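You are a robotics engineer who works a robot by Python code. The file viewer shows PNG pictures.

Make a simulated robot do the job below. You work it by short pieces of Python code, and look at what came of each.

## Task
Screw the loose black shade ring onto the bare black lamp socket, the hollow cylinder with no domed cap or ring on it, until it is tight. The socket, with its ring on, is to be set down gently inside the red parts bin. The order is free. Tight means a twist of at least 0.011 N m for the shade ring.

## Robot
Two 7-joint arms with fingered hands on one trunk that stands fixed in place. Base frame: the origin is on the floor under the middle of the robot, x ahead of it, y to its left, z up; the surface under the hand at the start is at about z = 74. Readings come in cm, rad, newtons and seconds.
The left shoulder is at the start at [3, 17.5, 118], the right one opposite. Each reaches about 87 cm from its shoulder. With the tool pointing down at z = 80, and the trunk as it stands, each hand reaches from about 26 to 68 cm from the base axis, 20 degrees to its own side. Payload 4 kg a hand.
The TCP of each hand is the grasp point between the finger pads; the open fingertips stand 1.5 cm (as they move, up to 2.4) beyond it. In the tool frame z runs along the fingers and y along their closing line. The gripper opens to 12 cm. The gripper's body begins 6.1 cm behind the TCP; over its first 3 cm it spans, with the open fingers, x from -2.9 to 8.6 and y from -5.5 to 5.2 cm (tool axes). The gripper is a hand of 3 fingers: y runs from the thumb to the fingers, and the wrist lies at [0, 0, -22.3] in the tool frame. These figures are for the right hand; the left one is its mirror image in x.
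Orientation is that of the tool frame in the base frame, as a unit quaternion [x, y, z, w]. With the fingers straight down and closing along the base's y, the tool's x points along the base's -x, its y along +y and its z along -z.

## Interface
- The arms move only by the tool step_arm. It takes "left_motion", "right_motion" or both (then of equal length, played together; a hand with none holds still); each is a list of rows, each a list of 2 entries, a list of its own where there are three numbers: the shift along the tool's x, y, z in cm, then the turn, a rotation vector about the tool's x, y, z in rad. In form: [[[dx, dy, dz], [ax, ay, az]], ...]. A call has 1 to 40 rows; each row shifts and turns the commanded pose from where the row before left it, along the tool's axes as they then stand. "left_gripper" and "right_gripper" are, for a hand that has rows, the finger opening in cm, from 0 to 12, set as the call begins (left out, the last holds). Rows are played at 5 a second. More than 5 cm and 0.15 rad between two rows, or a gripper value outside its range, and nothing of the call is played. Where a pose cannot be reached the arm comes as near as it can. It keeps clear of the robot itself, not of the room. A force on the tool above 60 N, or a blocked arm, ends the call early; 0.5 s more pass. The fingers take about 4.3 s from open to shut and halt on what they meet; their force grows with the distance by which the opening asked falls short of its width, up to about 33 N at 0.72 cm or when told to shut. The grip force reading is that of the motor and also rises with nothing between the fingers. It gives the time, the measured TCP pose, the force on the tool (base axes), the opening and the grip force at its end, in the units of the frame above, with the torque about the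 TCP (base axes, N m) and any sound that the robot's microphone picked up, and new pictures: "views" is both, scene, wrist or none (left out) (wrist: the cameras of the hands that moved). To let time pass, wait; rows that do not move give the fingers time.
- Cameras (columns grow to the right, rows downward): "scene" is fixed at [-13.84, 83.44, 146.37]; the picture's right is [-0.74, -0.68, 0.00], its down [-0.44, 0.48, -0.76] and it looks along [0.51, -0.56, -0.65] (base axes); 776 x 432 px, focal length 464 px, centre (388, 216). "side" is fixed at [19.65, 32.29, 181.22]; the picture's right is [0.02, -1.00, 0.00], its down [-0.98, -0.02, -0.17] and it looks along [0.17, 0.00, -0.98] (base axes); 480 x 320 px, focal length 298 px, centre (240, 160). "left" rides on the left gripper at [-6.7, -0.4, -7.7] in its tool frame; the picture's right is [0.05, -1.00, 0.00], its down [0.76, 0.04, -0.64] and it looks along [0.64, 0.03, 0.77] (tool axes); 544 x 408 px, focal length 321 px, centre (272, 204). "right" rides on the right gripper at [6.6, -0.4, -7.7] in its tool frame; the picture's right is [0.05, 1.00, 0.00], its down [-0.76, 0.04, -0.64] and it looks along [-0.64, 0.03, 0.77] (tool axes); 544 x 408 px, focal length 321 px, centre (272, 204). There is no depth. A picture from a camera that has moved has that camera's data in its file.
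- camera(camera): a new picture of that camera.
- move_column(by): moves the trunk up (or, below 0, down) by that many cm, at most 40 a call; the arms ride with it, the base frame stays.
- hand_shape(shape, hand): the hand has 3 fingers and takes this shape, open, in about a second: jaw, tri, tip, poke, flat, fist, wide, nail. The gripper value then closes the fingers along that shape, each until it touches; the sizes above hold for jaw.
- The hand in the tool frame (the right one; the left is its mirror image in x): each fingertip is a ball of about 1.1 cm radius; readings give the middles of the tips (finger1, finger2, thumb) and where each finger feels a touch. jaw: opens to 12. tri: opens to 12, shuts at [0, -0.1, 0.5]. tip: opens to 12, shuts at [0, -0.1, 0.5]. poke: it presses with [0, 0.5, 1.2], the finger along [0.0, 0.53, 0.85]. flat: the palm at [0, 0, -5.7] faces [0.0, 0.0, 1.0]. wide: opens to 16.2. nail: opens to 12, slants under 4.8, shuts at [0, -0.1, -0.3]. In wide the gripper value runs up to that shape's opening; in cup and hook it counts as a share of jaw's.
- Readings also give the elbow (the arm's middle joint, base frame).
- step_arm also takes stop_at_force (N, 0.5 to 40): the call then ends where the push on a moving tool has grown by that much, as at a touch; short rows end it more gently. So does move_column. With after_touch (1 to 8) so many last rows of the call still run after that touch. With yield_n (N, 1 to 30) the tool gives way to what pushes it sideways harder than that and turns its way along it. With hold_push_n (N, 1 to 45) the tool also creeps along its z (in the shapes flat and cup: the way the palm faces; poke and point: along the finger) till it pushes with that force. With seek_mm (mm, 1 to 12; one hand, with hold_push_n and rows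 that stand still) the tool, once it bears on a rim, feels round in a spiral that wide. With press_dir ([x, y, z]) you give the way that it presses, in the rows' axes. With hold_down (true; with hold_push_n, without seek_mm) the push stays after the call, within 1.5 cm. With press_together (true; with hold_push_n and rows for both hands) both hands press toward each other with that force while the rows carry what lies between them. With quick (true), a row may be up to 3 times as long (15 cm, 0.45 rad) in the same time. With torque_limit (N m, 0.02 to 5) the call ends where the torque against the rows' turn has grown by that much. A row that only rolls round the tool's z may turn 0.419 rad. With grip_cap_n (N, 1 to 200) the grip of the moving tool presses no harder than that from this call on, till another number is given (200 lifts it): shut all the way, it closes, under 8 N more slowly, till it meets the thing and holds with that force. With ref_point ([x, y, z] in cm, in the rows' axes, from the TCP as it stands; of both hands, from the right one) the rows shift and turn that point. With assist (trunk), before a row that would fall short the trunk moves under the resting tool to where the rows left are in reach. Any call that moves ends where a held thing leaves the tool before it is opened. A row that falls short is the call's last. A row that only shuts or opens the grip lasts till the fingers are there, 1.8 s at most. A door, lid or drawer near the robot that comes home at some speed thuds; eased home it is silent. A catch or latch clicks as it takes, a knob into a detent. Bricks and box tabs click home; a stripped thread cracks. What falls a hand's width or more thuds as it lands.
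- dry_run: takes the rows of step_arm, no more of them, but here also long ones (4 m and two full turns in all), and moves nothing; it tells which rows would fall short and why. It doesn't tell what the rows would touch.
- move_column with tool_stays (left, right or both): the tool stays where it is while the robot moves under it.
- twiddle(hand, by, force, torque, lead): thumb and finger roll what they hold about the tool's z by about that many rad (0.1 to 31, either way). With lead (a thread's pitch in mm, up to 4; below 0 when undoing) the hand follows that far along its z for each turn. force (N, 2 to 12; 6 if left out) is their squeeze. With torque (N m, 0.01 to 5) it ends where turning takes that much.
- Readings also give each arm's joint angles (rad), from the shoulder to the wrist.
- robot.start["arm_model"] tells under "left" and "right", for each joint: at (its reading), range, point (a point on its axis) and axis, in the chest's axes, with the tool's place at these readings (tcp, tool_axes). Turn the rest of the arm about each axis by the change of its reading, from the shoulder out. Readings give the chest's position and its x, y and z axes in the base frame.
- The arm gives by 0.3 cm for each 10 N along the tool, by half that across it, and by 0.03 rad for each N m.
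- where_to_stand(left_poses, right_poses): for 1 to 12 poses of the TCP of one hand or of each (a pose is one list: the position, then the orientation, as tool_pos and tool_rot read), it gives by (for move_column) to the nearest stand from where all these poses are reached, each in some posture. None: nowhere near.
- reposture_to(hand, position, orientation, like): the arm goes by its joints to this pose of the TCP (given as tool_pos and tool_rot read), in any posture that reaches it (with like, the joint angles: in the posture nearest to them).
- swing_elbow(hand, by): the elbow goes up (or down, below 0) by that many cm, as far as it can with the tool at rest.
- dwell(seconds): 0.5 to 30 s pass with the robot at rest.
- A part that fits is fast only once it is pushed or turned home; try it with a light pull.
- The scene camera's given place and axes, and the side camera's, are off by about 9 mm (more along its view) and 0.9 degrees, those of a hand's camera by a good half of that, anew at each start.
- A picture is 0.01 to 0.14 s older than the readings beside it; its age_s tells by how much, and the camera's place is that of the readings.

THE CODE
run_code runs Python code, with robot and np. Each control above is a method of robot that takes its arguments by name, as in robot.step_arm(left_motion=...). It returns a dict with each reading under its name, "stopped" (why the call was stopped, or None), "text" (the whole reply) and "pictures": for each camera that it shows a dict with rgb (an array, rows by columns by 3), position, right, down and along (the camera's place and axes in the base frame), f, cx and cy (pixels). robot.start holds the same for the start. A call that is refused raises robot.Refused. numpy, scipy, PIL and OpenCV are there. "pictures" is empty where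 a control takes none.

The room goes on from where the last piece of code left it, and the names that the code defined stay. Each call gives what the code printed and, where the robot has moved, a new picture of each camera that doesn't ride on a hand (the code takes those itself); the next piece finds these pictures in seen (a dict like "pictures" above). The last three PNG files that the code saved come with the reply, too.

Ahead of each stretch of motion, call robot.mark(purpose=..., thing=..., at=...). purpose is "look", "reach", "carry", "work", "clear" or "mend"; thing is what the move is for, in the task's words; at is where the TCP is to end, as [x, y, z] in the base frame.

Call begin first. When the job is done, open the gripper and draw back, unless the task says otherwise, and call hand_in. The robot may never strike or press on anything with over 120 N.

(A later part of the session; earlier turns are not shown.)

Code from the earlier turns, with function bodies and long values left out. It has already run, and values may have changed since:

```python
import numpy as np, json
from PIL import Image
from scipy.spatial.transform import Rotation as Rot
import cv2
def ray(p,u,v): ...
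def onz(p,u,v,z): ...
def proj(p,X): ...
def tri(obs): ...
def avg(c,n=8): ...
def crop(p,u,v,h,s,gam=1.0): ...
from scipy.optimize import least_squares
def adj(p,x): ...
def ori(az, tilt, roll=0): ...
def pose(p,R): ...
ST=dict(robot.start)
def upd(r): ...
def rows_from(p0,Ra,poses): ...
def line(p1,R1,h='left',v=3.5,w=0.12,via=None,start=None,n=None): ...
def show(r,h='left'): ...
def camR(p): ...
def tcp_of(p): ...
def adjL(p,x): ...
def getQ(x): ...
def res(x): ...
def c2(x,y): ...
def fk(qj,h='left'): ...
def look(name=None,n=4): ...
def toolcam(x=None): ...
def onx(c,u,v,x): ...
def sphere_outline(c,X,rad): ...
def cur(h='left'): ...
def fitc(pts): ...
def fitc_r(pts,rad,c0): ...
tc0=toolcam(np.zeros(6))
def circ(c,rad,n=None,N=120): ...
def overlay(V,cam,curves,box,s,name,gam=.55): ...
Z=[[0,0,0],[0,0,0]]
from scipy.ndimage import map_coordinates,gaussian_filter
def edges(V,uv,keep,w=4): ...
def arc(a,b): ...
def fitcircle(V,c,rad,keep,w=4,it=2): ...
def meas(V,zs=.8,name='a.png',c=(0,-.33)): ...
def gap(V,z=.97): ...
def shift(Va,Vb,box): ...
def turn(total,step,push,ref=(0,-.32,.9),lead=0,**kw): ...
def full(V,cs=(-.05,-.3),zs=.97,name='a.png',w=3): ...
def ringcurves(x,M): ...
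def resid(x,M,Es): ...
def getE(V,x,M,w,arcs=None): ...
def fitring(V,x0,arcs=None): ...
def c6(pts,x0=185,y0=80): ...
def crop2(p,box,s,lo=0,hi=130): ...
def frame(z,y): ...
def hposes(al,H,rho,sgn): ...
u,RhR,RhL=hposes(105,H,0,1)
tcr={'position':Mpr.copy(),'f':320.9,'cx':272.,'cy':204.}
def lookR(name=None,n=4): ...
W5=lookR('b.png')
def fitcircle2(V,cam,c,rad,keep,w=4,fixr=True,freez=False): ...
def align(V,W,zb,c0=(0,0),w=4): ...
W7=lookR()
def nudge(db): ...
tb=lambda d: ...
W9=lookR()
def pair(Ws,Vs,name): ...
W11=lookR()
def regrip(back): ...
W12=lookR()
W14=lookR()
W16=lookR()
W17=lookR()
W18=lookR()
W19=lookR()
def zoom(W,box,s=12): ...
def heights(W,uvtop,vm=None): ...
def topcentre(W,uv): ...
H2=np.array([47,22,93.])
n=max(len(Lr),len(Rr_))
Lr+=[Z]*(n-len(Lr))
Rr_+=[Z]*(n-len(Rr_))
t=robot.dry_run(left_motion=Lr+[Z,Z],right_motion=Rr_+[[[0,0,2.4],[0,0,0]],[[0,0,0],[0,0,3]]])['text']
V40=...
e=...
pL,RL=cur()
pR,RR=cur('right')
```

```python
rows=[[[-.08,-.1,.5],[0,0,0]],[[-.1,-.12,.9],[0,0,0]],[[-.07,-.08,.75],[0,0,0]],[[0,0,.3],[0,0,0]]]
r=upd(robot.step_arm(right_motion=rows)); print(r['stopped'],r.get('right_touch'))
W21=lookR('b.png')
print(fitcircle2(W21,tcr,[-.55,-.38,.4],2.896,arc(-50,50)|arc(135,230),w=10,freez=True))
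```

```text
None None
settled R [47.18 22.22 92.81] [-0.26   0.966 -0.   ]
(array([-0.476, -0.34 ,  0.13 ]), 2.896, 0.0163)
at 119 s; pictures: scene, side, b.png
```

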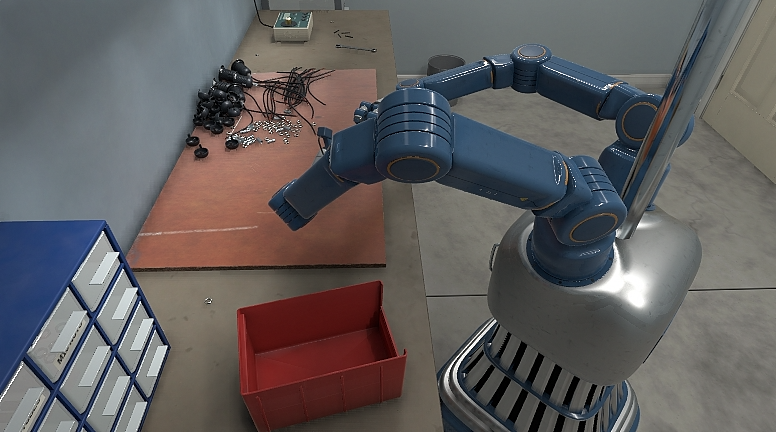

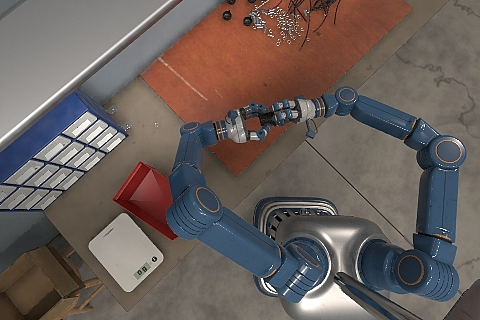

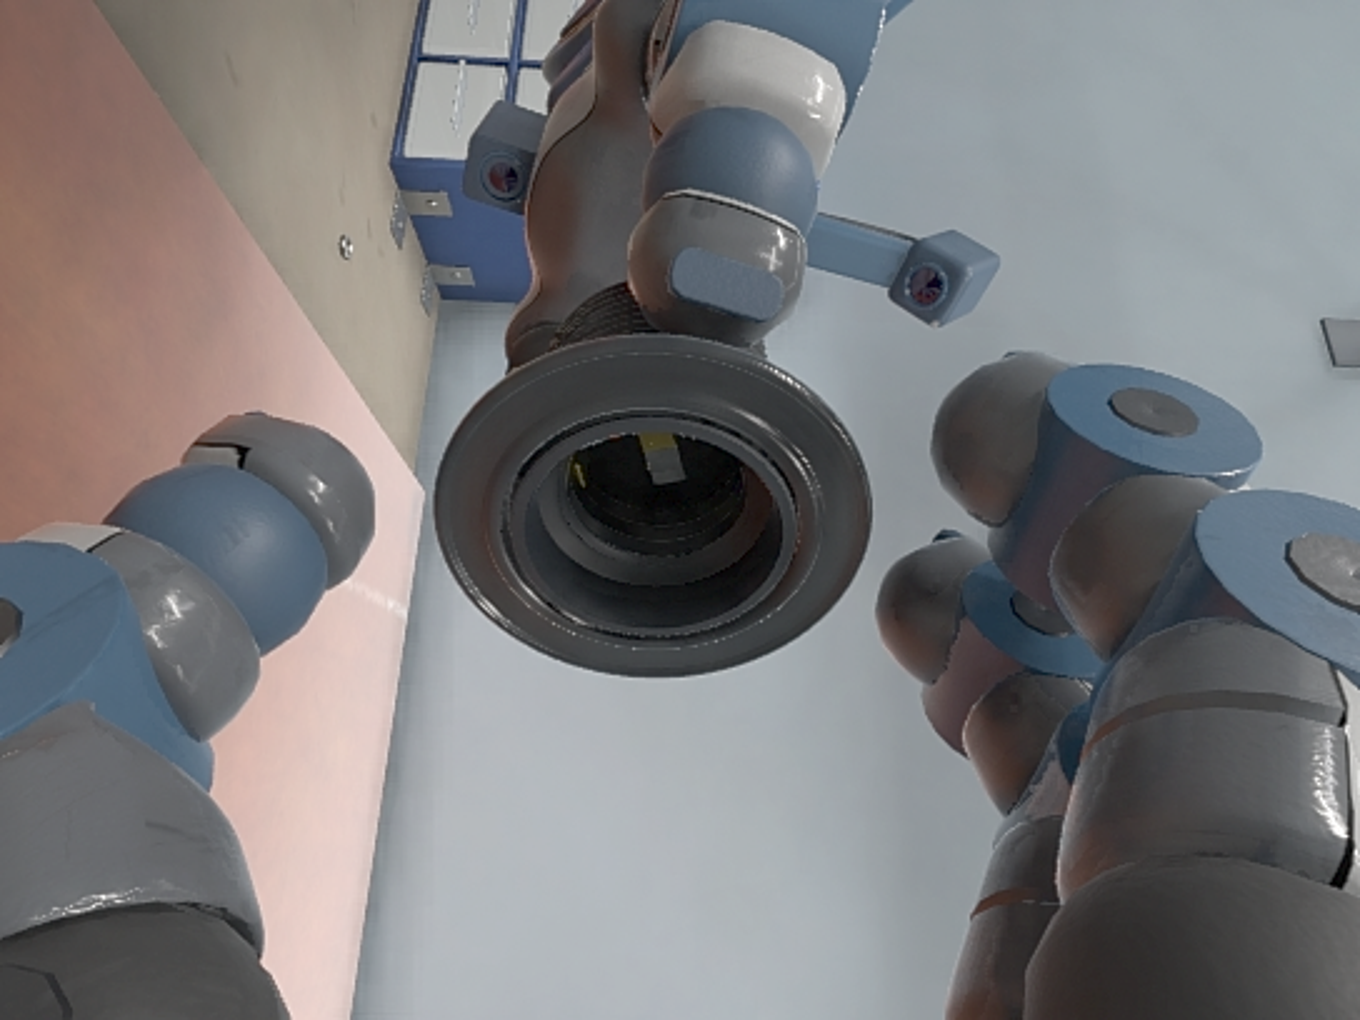

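```python
r=upd(robot.step_arm(right_motion=[Z],right_gripper=0,grip_cap_n=4)); print(r['text'])
W22=lookR('b.png');V41=look('a.png')
```

```text
t: 121.1
left_tool_pos: [46.3, 25.1, 93.08]
left_tool_rot: [0.354, 0.613, -0.502, 0.497]
left_wrist_force: [-0.7, -0.1, -0.2]
left_mean force: [0.01, -0.12, -0.29]
left_ft_torque: [-0.01, 0.02, -0.02]
left_grip_width: 3.0
left_grasp_force: 11.8
left_shape: jaw
left_fingertips: [[-1.64, 2.53, 0.38], [1.53, 2.37, 0.38], [0.01, -2.62, 0.23]]
left_touch: [[-0.96, 1.83, 0.52], [1.1, 1.68, 0.5], [0.07, -1.71, 0.31]]
left_joint angles: [0.901, 0.677, 0.337, 1.688, 0.925, 1.457, -0.579]
left_elbow: [18.63, 42.16, 114.12]
right_tool_pos: [47.28, 22.16, 92.67]
right_tool_rot: [-0.092, 0.701, 0.701, -0.095]
right_wrist_force: [-0.4, 0.7, -1.1]
right_mean force: [-0.03, 0.2, -0.16]
right_ft_torque: [0.05, -0.02, 0.05]
right_grip_width: 5.02
right_grasp_force: 4.1
right_shape: jaw
right_fingertips: [[1.5, 3.46, 0.43], [-1.52, 3.59, 0.42], [-0.06, -3.71, 0.25]]
right_touch: [[1.23, 2.72, 0.36], [-1.18, 2.8, 0.47], [-0.04, -2.71, 0.3]]
right_joint angles: [0.298, 1.456, 1.075, 1.41, 0.202, 0.761, -1.796]
right_elbow: [35.69, -24.75, 97.6]
right joints allow a turn about the tool's z of: [5.411, -1.92]
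trunk travel left (down, up): [-4.0, 50.0]
chest position: [-0.05, 0.09, 97.9]
chest axes: [[1.0, 0.0, -0.0005], [0.0, 1.0, -0.0001], [0.0005, 0.0001, 1.0]]
settled R [47.18 22.21 92.8 ] [-0.26   0.966 -0.001]
settled [46.22 25.21 92.81] z axis [ 0.25  -0.968 -0.003] y axis [ 0.934  0.242 -0.262]
at 121 s; pictures: scene, side, b.png, a.png
```

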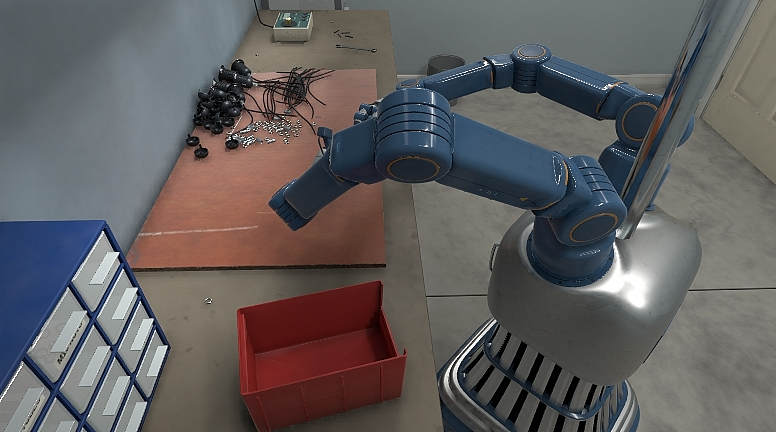

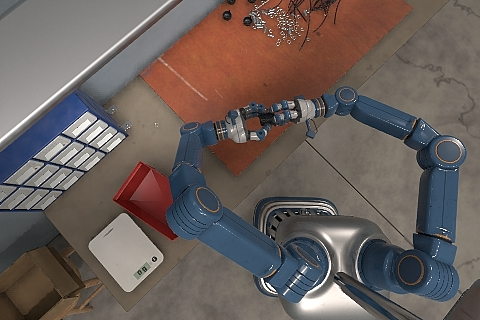

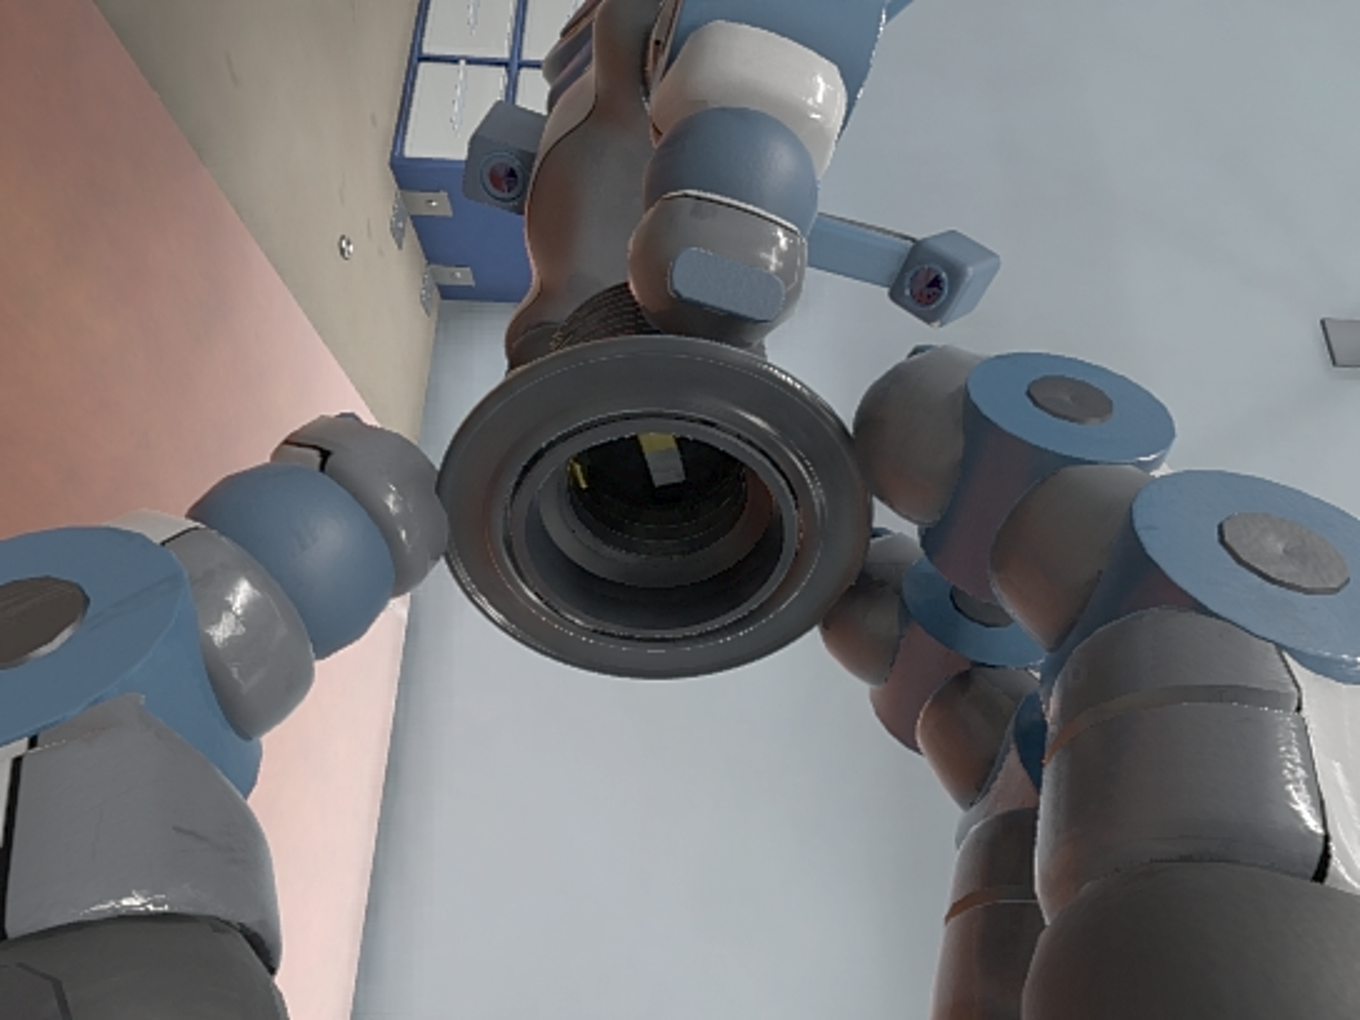

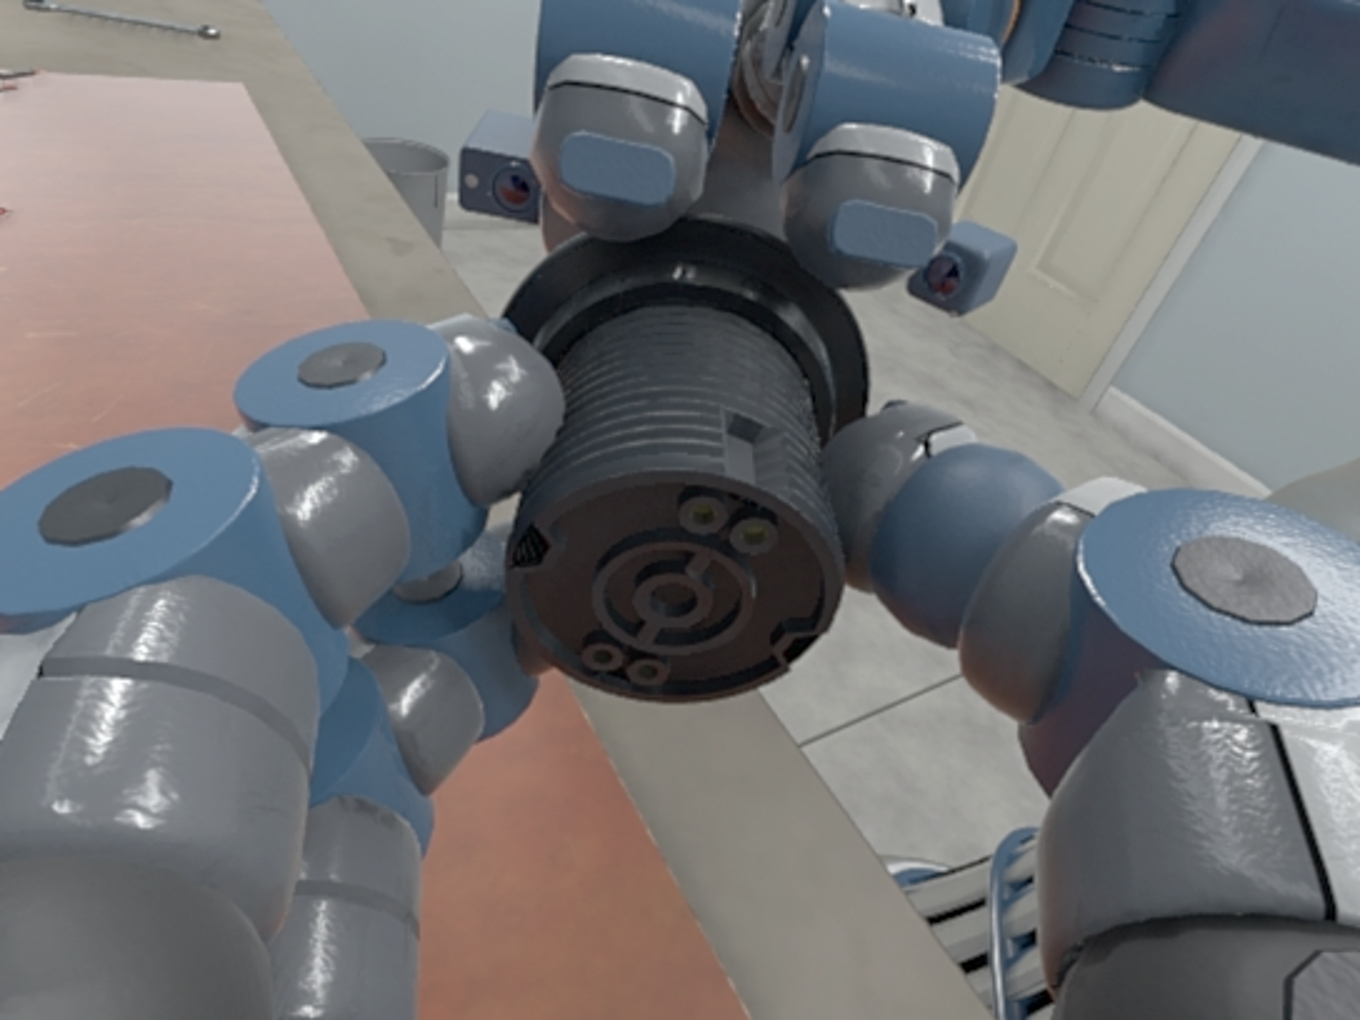

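```python
robot.mark(purpose='work',thing='shade ring, tightened on the socket',at=ST['right_tool_pos'])
def tq(r): return round(float(np.dot(r['left_ft_torque'],u)),3),round(float(-np.dot(r['right_ft_torque'],u)),3)
print('before',tq(r))
rows=[[[0,0,.25*a/6.283],[0,0,a]] for a in [.02]*5+[.04]*15]
R_a=Rot.from_quat(ST['right_tool_rot'])
r=upd(robot.step_arm(right_motion=rows,torque_limit=.03,ref_point=[0,.1,.4])); print(r['text']); print(tq(r),(R_a.inv()*Rot.from_quat(r['right_tool_rot'])).as_rotvec())
W23=lookR('b.png');V42=look()
Image.fromarray(np.vstack([crop2(V41,(195,55,385,165),7,0,90),crop2(V42,(195,55,385,165),7,0,90)])).save('a.png')
```

```text
before (0.022, 0.032)
t: 125.4
left_tool_pos: [46.39, 25.14, 92.98]
left_tool_rot: [0.354, 0.613, -0.502, 0.497]
left_wrist_force: [-0.9, -1.3, -0.9]
left_ft_torque: [0.01, 0.02, -0.04]
left_grip_width: 2.94
left_grasp_force: 11.6
left_shape: jaw
left_fingertips: [[-1.4, 2.56, 0.33], [1.49, 2.38, 0.45], [0.01, -2.62, 0.23]]
left_touch: [[-1.01, 1.83, 0.49], [1.06, 1.7, 0.38], [-0.04, -1.68, 0.28]]
left_joint angles: [0.899, 0.677, 0.337, 1.688, 0.925, 1.457, -0.579]
left_elbow: [18.71, 42.31, 114.39]
right_tool_pos: [47.07, 21.97, 92.79]
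right_tool_rot: [0.154, 0.69, 0.628, -0.325]
right_wrist_force: [1.5, 2.4, 0.8]
right_ft_torque: [0.02, -0.01, -0.04]
right_grip_width: 4.96
right_grasp_force: 3.8
right_shape: jaw
right_fingertips: [[1.53, 3.55, 0.51], [-1.5, 3.69, 0.5], [0.02, -3.64, 0.32]]
right_touch: [[1.16, 2.7, 0.5], [-1.2, 2.96, 0.5], [-0.07, -2.61, 0.41]]
right_joint angles: [0.253, 1.367, 0.946, 1.428, 0.426, 0.78, -1.253]
right_elbow: [35.56, -23.94, 100.28]
right joints allow a turn about the tool's z of: [4.712, -2.618]
trunk travel left (down, up): [-4.0, 50.0]
chest position: [-0.05, 0.09, 97.9]
chest axes: [[1.0, 0.0, -0.0004], [0.0, 1.0, -0.0001], [0.0004, 0.0001, 1.0]]
(0.017, 0.015) [-0.00217922 -0.00704982  0.69294085]
settled R [47.05 21.93 92.85] [-0.255  0.967 -0.003]
settled [46.3  25.22 92.94] z axis [ 0.251 -0.968 -0.004] y axis [ 0.933  0.244 -0.264]
at 125 s; pictures: scene, side, b.png, a.png
```

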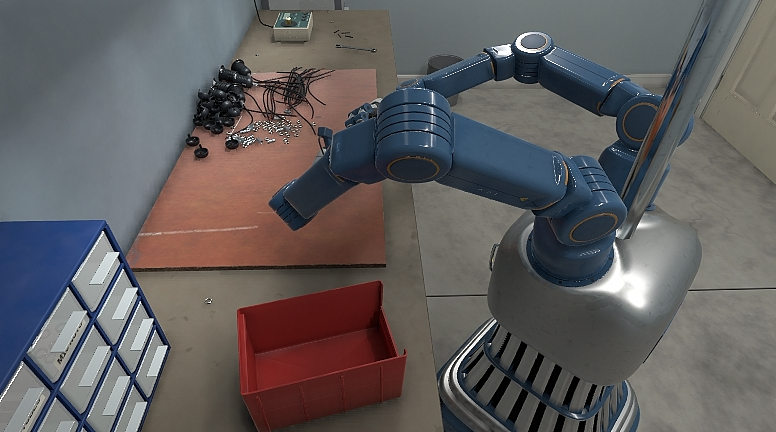

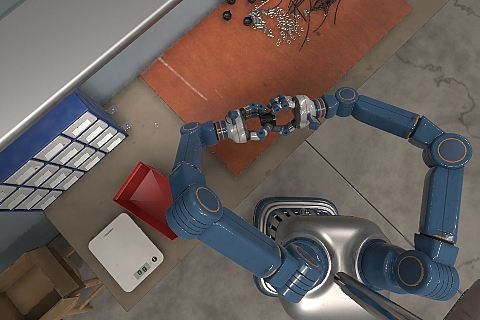

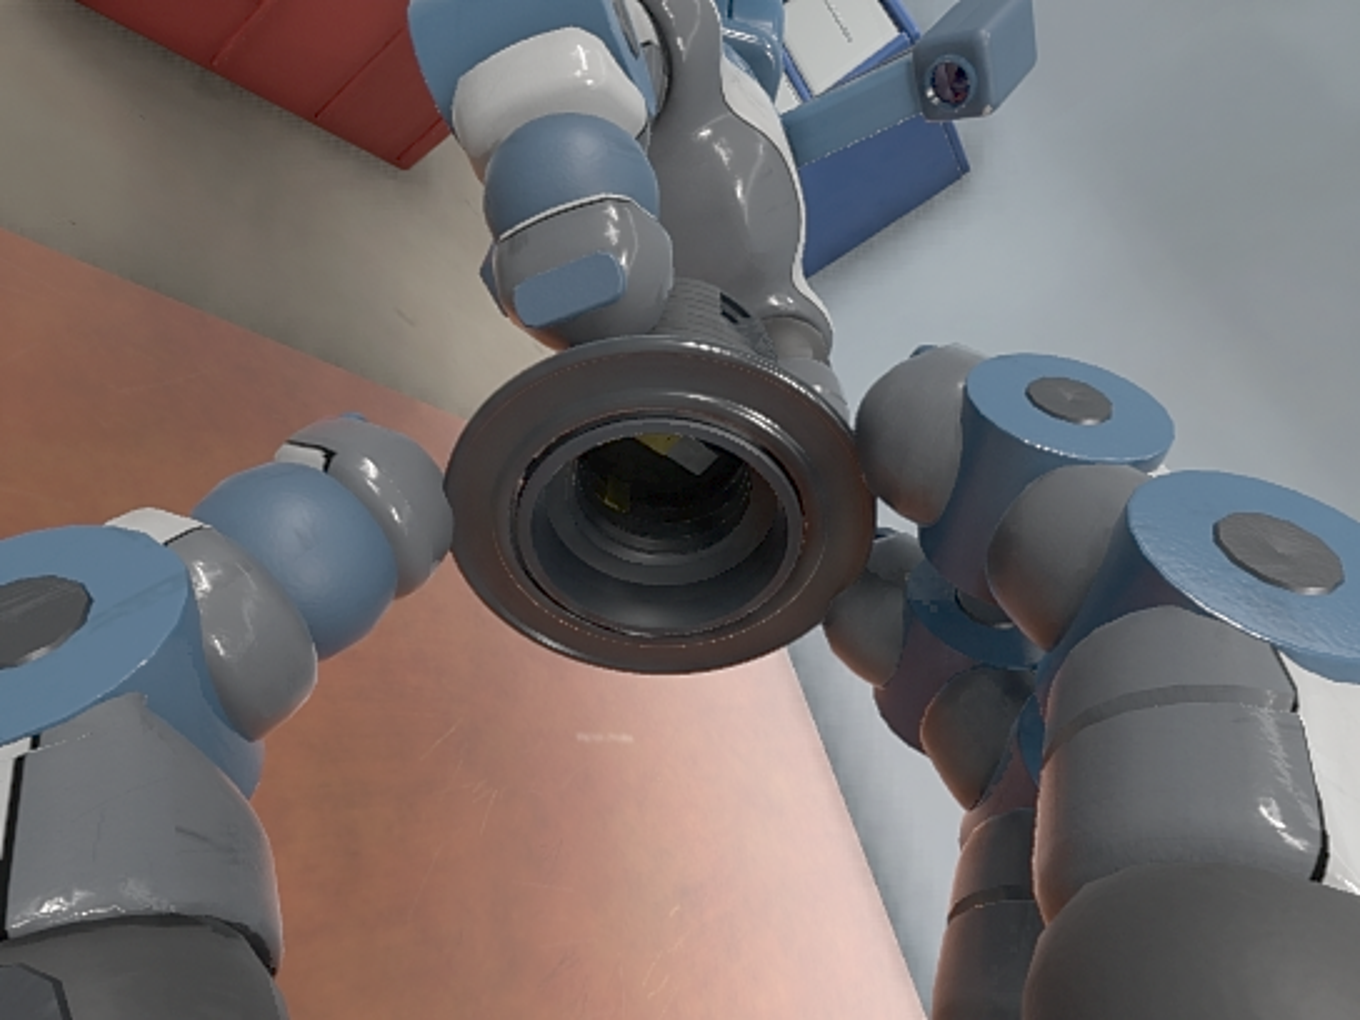

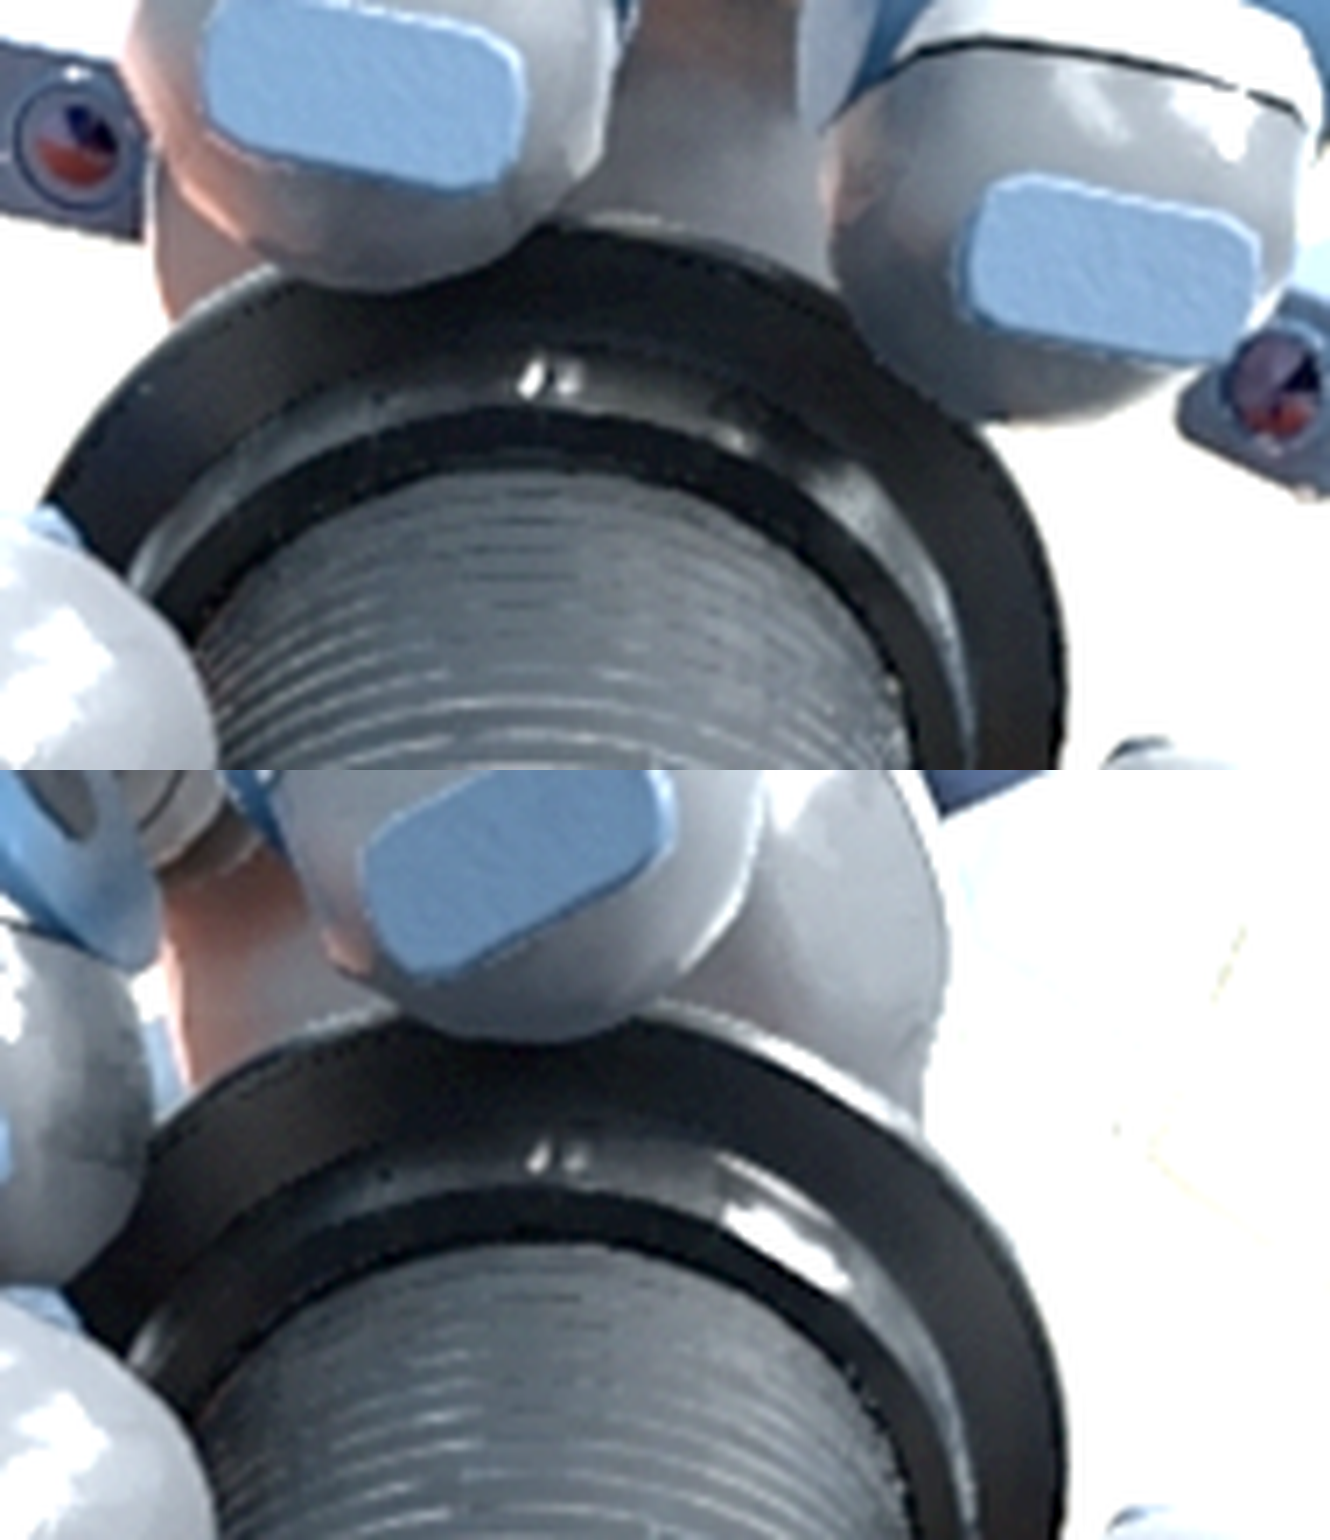

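```python
rows=[[[0,0,.25*a/6.283+(.03 if i<3 else 0)],[0,0,a]] for i,a in enumerate([.04]*2+[.085]*38)]
print(robot.dry_run(right_motion=rows)['text'][:200])
R_a=Rot.from_quat(ST['right_tool_rot'])
r=upd(robot.step_arm(right_motion=rows,torque_limit=.02,ref_point=[0,.1,.4])); print(r['text']); print(tq(r),(R_a.inv()*Rot.from_quat(r['right_tool_rot'])).as_rotvec())
W24=lookR('b.png');V43=look('c.png')
Image.fromarray(np.vstack([crop2(V42,(195,55,385,165),7,0,90),crop2(V43,(195,55,385,165),7,0,90)])).save('a.png')
```

```text
every row is in reach
right fingertips at the last pose, as now bent (base frame): [[45.3, 22.2, 89.4], [43.3, 21.6, 91.6], [49.7, 23.1, 95.1]]
t: 130.7
left_tool_pos: [46.4, 25.18, 92.98]
left_tool_rot: [0.354, 0.614, -0.501, 0.497]
left_wrist_force: [-1.1, -1.0, -2.0]
left_ft_torque: [0.01, 0.07, -0.03]
left_grip_width: 2.87
left_grasp_force: 11.8
left_shape: jaw
left_fingertips: [[-1.4, 2.56, 0.33], [1.49, 2.38, 0.45], [0.01, -2.62, 0.23]]
left_touch: [[-1.07, 1.88, 0.5], [1.03, 1.66, 0.54], [0.01, -1.77, 0.38]]
left_joint angles: [0.899, 0.677, 0.335, 1.688, 0.925, 1.457, -0.578]
left_elbow: [18.71, 42.31, 114.39]
right_tool_pos: [47.18, 22.09, 93.03]
right_tool_rot: [-0.642, -0.295, -0.12, 0.697]
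right_wrist_force: [0.8, 1.5, 1.1]
right_ft_torque: [0.04, -0.04, -0.05]
right_grip_width: 4.93
right_grasp_force: 3.9
right_shape: jaw
right_fingertips: [[1.61, 3.47, 0.53], [-1.47, 3.59, 0.47], [0.03, -3.72, 0.27]]
right_touch: [[1.21, 2.74, 0.5], [-1.27, 2.8, 0.53], [-0.14, -2.7, 0.41]]
right_joint angles: [0.072, 1.204, 0.6, 1.415, 0.88, 0.942, 0.332]
right_elbow: [35.28, -20.87, 106.47]
right joints allow a turn about the tool's z of: [2.793, -4.538]
trunk travel left (down, up): [-4.0, 50.0]
chest position: [-0.05, 0.1, 97.9]
chest axes: [[1.0, 0.0, -0.0004], [0.0, 1.0, -0.0001], [0.0004, 0.0001, 1.0]]
stopped in row 25 (right hand): the torque grew by the amount asked; the commanded pose is now the measured one
(0.065, 0.049) [2.65742328e-03 8.31023483e-04 1.84321934e+00]
settled R [47.57 22.12 92.94] [-0.257  0.966  0.002]
settled [46.31 25.27 92.93] z axis [ 0.252 -0.968 -0.005] y axis [ 0.933  0.244 -0.266]
at 131 s; pictures: scene, side, b.png, c.png, a.png
```

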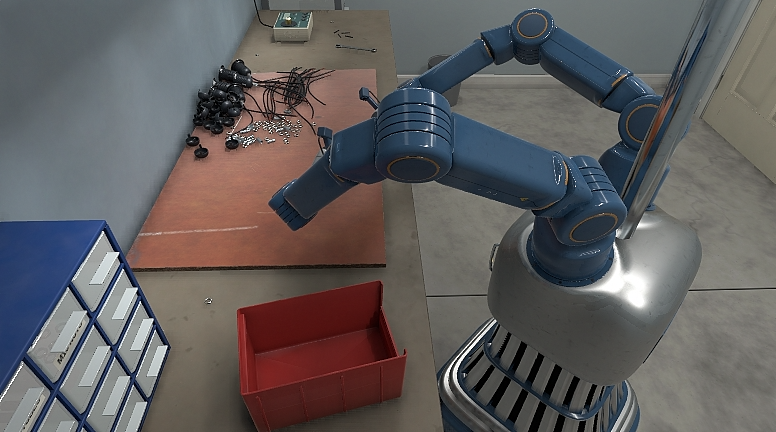

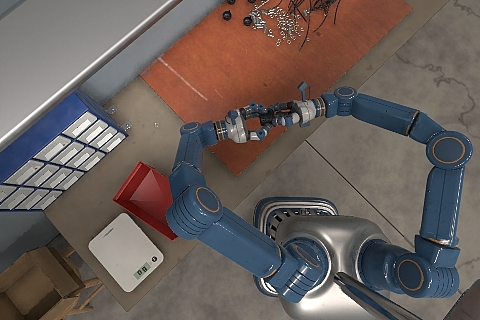

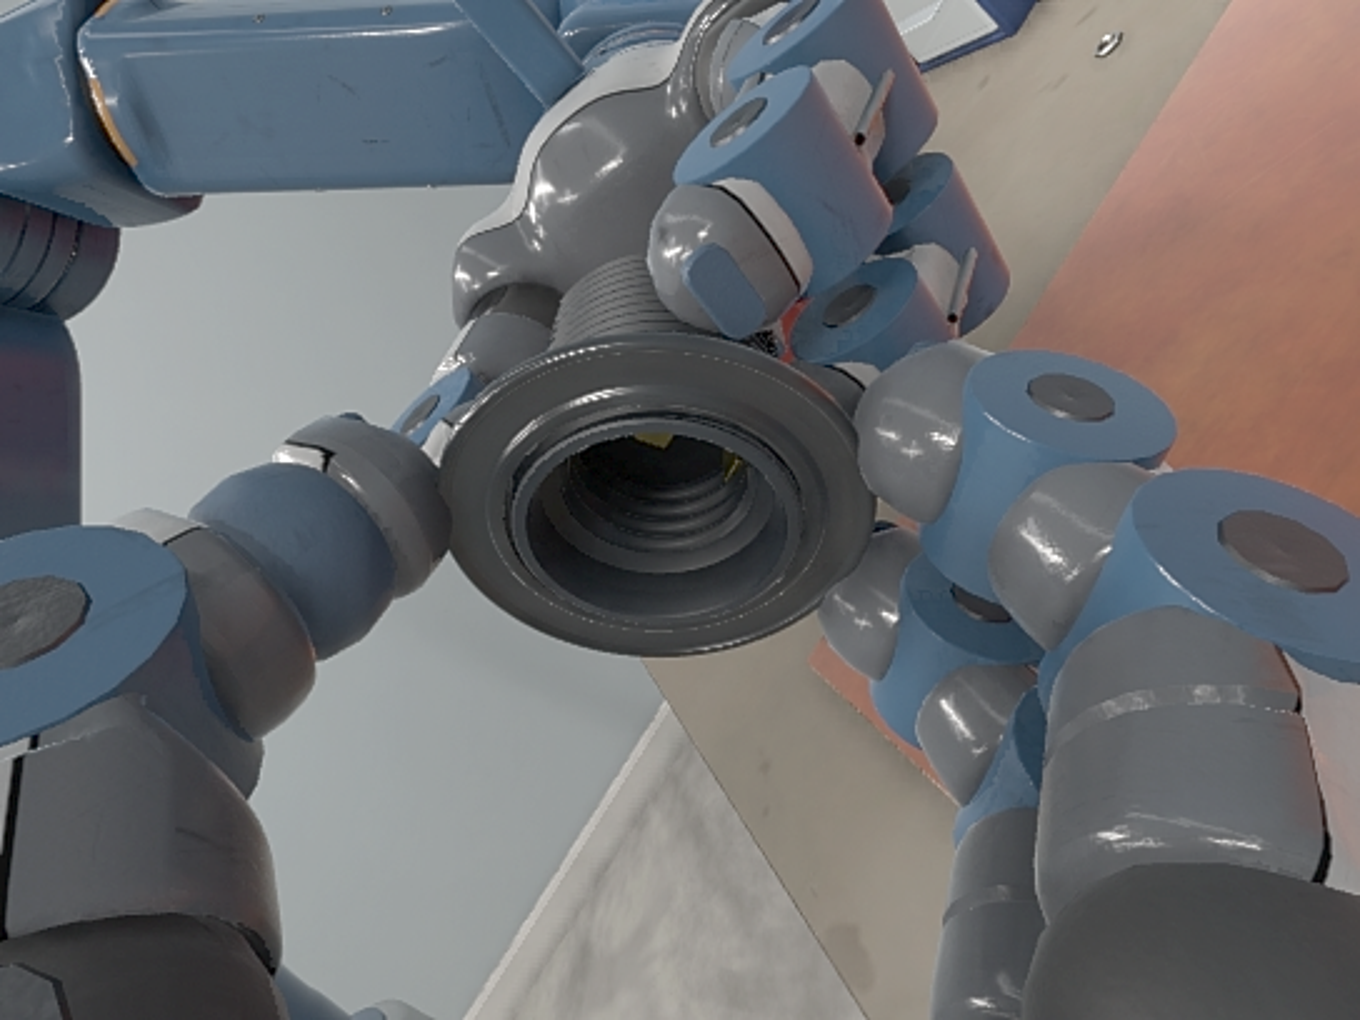

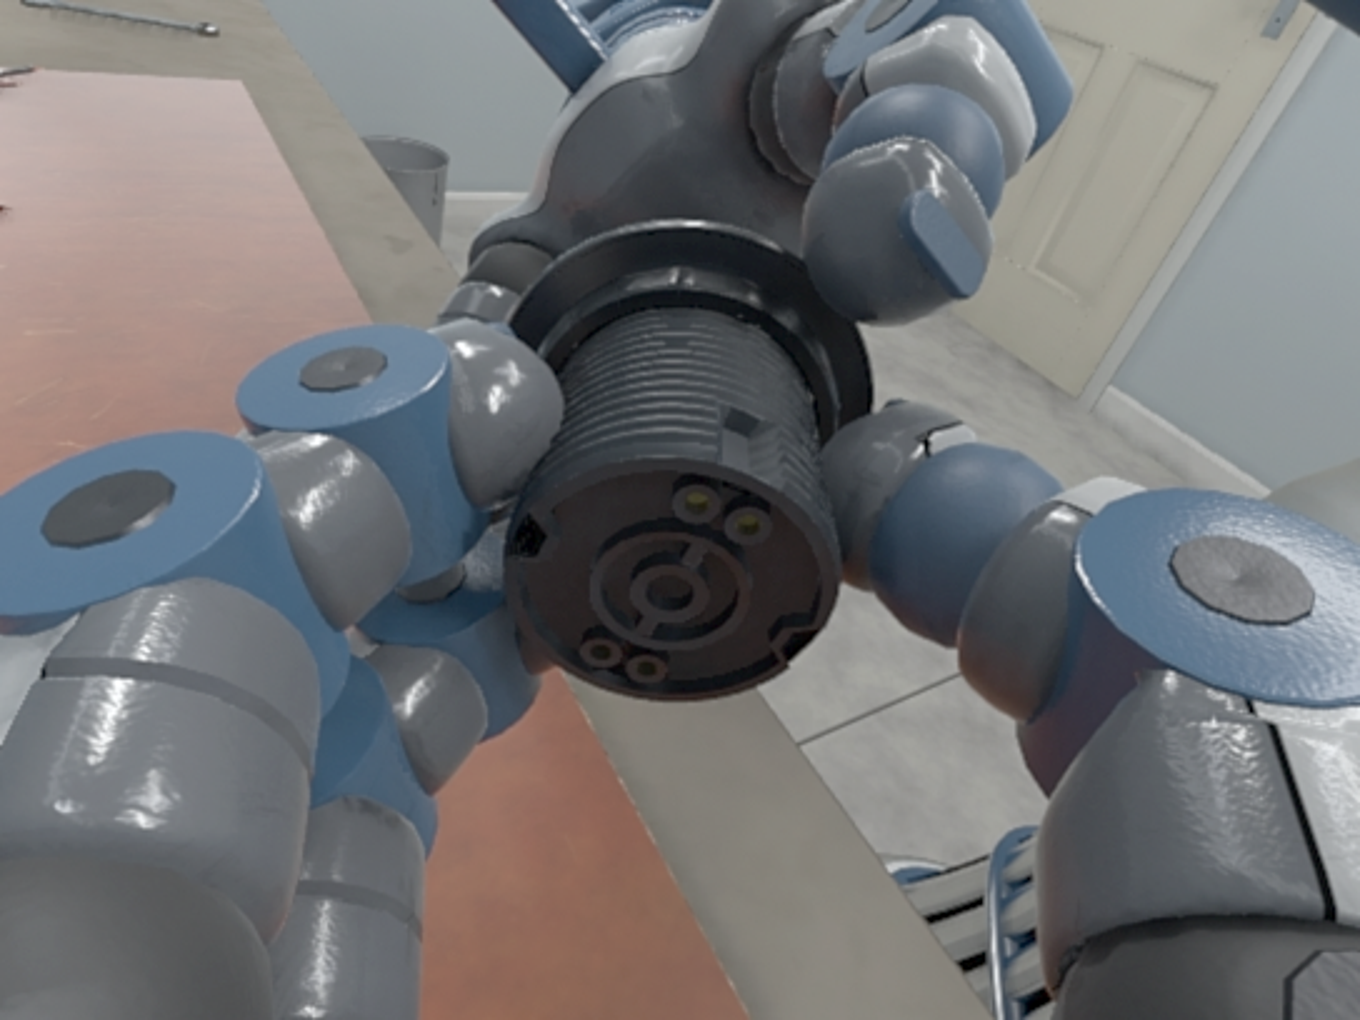

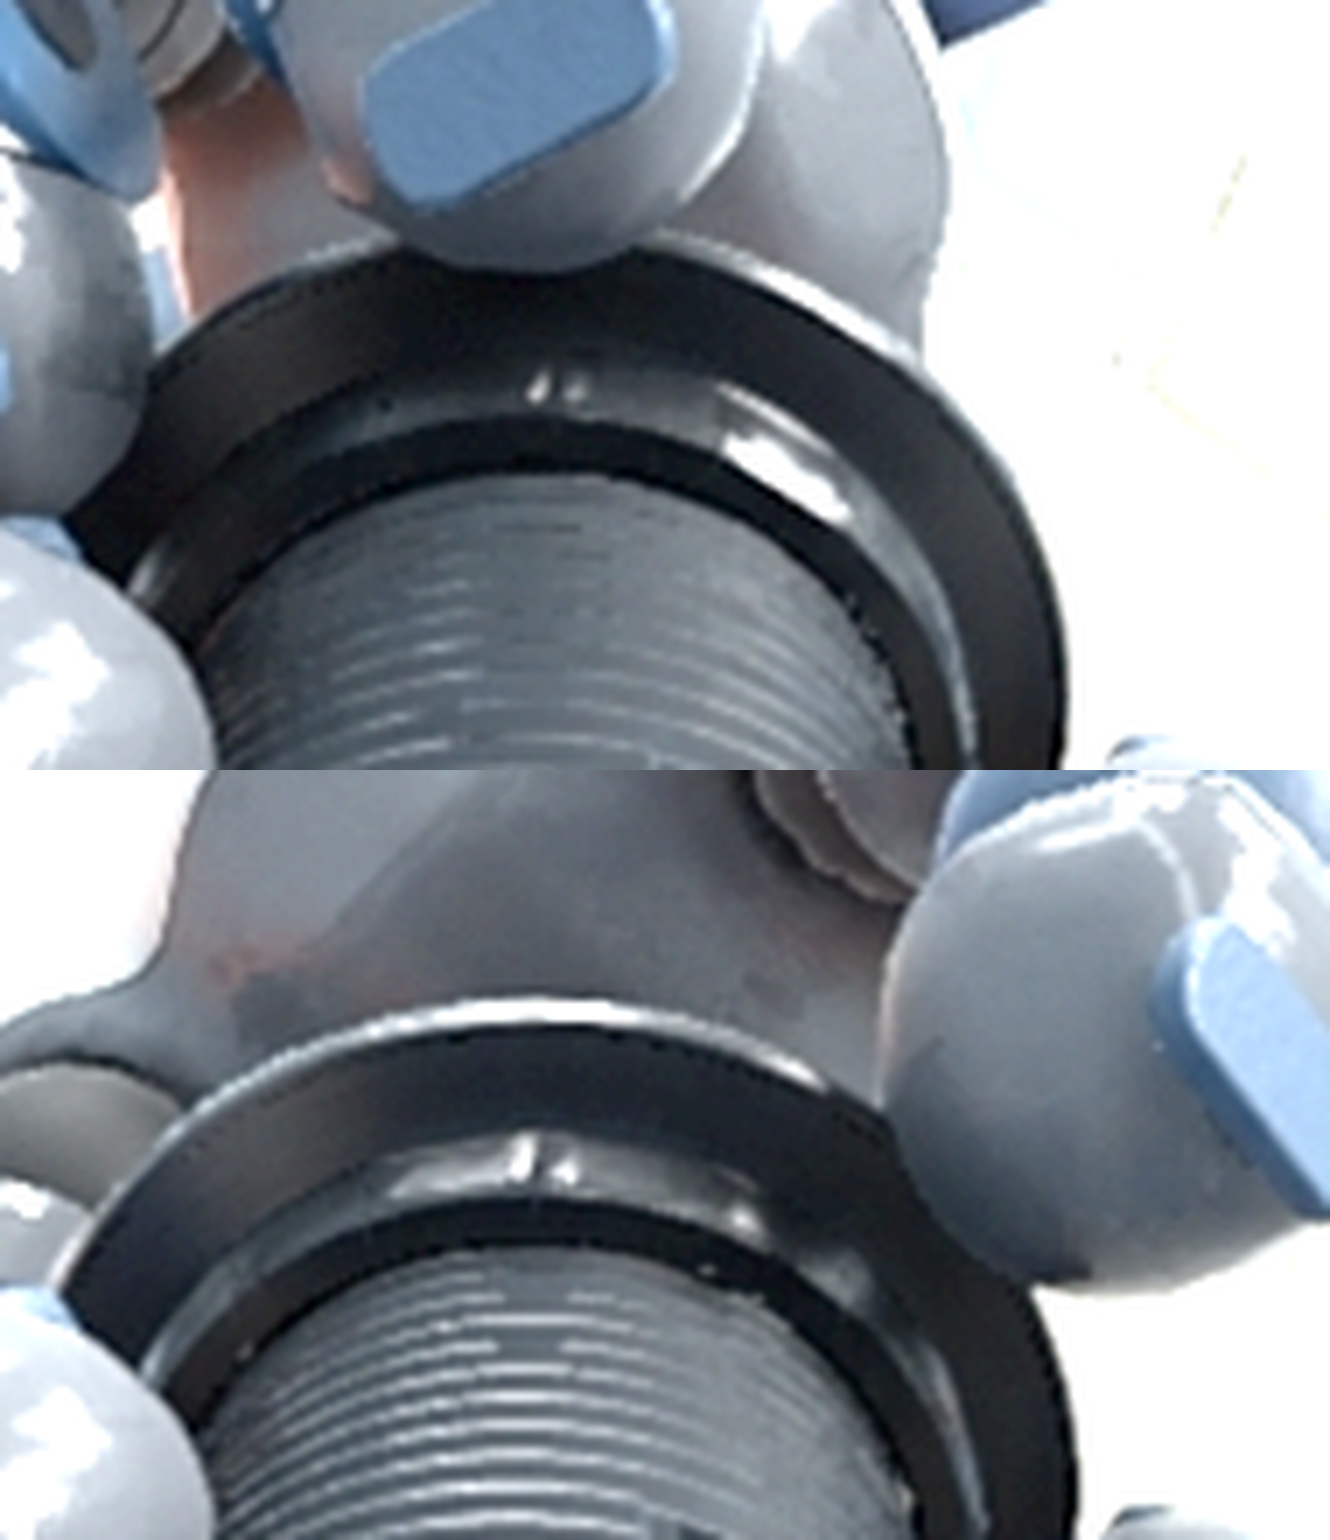

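```python
def topview(V,z=-1.2,s=100):
    g=np.arange(-2.2,2.2,1/s);X,Y=np.meshgrid(g,-g,indexing='ij')
    q=proj(tc0,np.stack([X,Y,np.full_like(X,z)],-1).reshape(-1,3))-.5
    im=(V['rgb']/255.).mean(2)**.5
    return map_coordinates(im,[q[:,1],q[:,0]],order=3).reshape(X.shape).astype(np.float32)
A=topview(V41);yy,xx=np.mgrid[:440,:440];mask=(((xx-220)**2+(yy-220)**2)<170**2).astype(np.uint8)
for nm,V in (('V40',V40),('V42',V42),('V43',V43)):
    Wm=np.eye(2,3,dtype=np.float32)
    for k in (21,7): cc,Wm=cv2.findTransformECC(A,topview(V),Wm,cv2.MOTION_AFFINE,(3,300,1e-7),mask,k)
    print(nm,round(cc,3),Wm.round(3),'rot',np.degrees((Wm[1,0]-Wm[0,1])/2).round(2))
for k,bx in dict(f1=(100,130,215,195),f2=(145,230,212,290),th=(335,165,420,255)).items(): print('left',k,shift(V41,V42,bx),shift(V41,V43,bx))
for k,bx in dict(f1=(385,142,470,200),f2=(350,222,400,290),th=(80,168,175,260)).items(): print('right',k,shift(W22,W23,bx),shift(W22,W24,bx))
pL,RL=cur();pR,RR=cur('right')
TL=pL+RL.apply(ST['left_fingertips']);TR=pR+RR.apply(ST['right_fingertips'])
print(np.linalg.norm(TL[:,None]-TR[None],axis=2).round(2))
Image.fromarray((np.clip(np.hstack([A,topview(V42),topview(V43)])*1.8,0,1)*255).astype(np.uint8)).save('a.png')
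Image.fromarray(zoom(W24,(290,100,410,210),9)).save('b.png')
Image.fromarray(zoom(avg('side',8),(245,95,305,140),18)).save('c.png')
```

```text
V40 0.98 [[ 1.001e+00 -1.000e-03  1.700e-01]
 [-1.000e-03  1.003e+00 -5.260e-01]] rot 0.01
V42 0.972 [[ 0.996  0.01  -1.037]
 [-0.011  1.001  2.621]] rot -0.58
V43 0.929 [[ 9.910e-01  1.700e-02 -4.897e+00]
 [ 4.000e-03  1.033e+00 -1.951e+01]] rot -0.36
left f1 [-0.28  1.6 ] [0.23 1.5 ]
left f2 [0.6  0.36] [1.42 0.02]
left th [ 0.01 -0.18] [-0.25 -0.42]
right f1 [-0.49  0.27] [ 53.39 -16.86]
right f2 [ 1.2  -0.24] [ 9.75 -6.41]
right th [2.69 2.04] [1.62 0.71]
[[3.5  5.41 6.11]
 [2.66 3.05 7.04]
 [6.82 6.08 3.73]]
at 131 s; pictures: a.png, b.png, c.png
```

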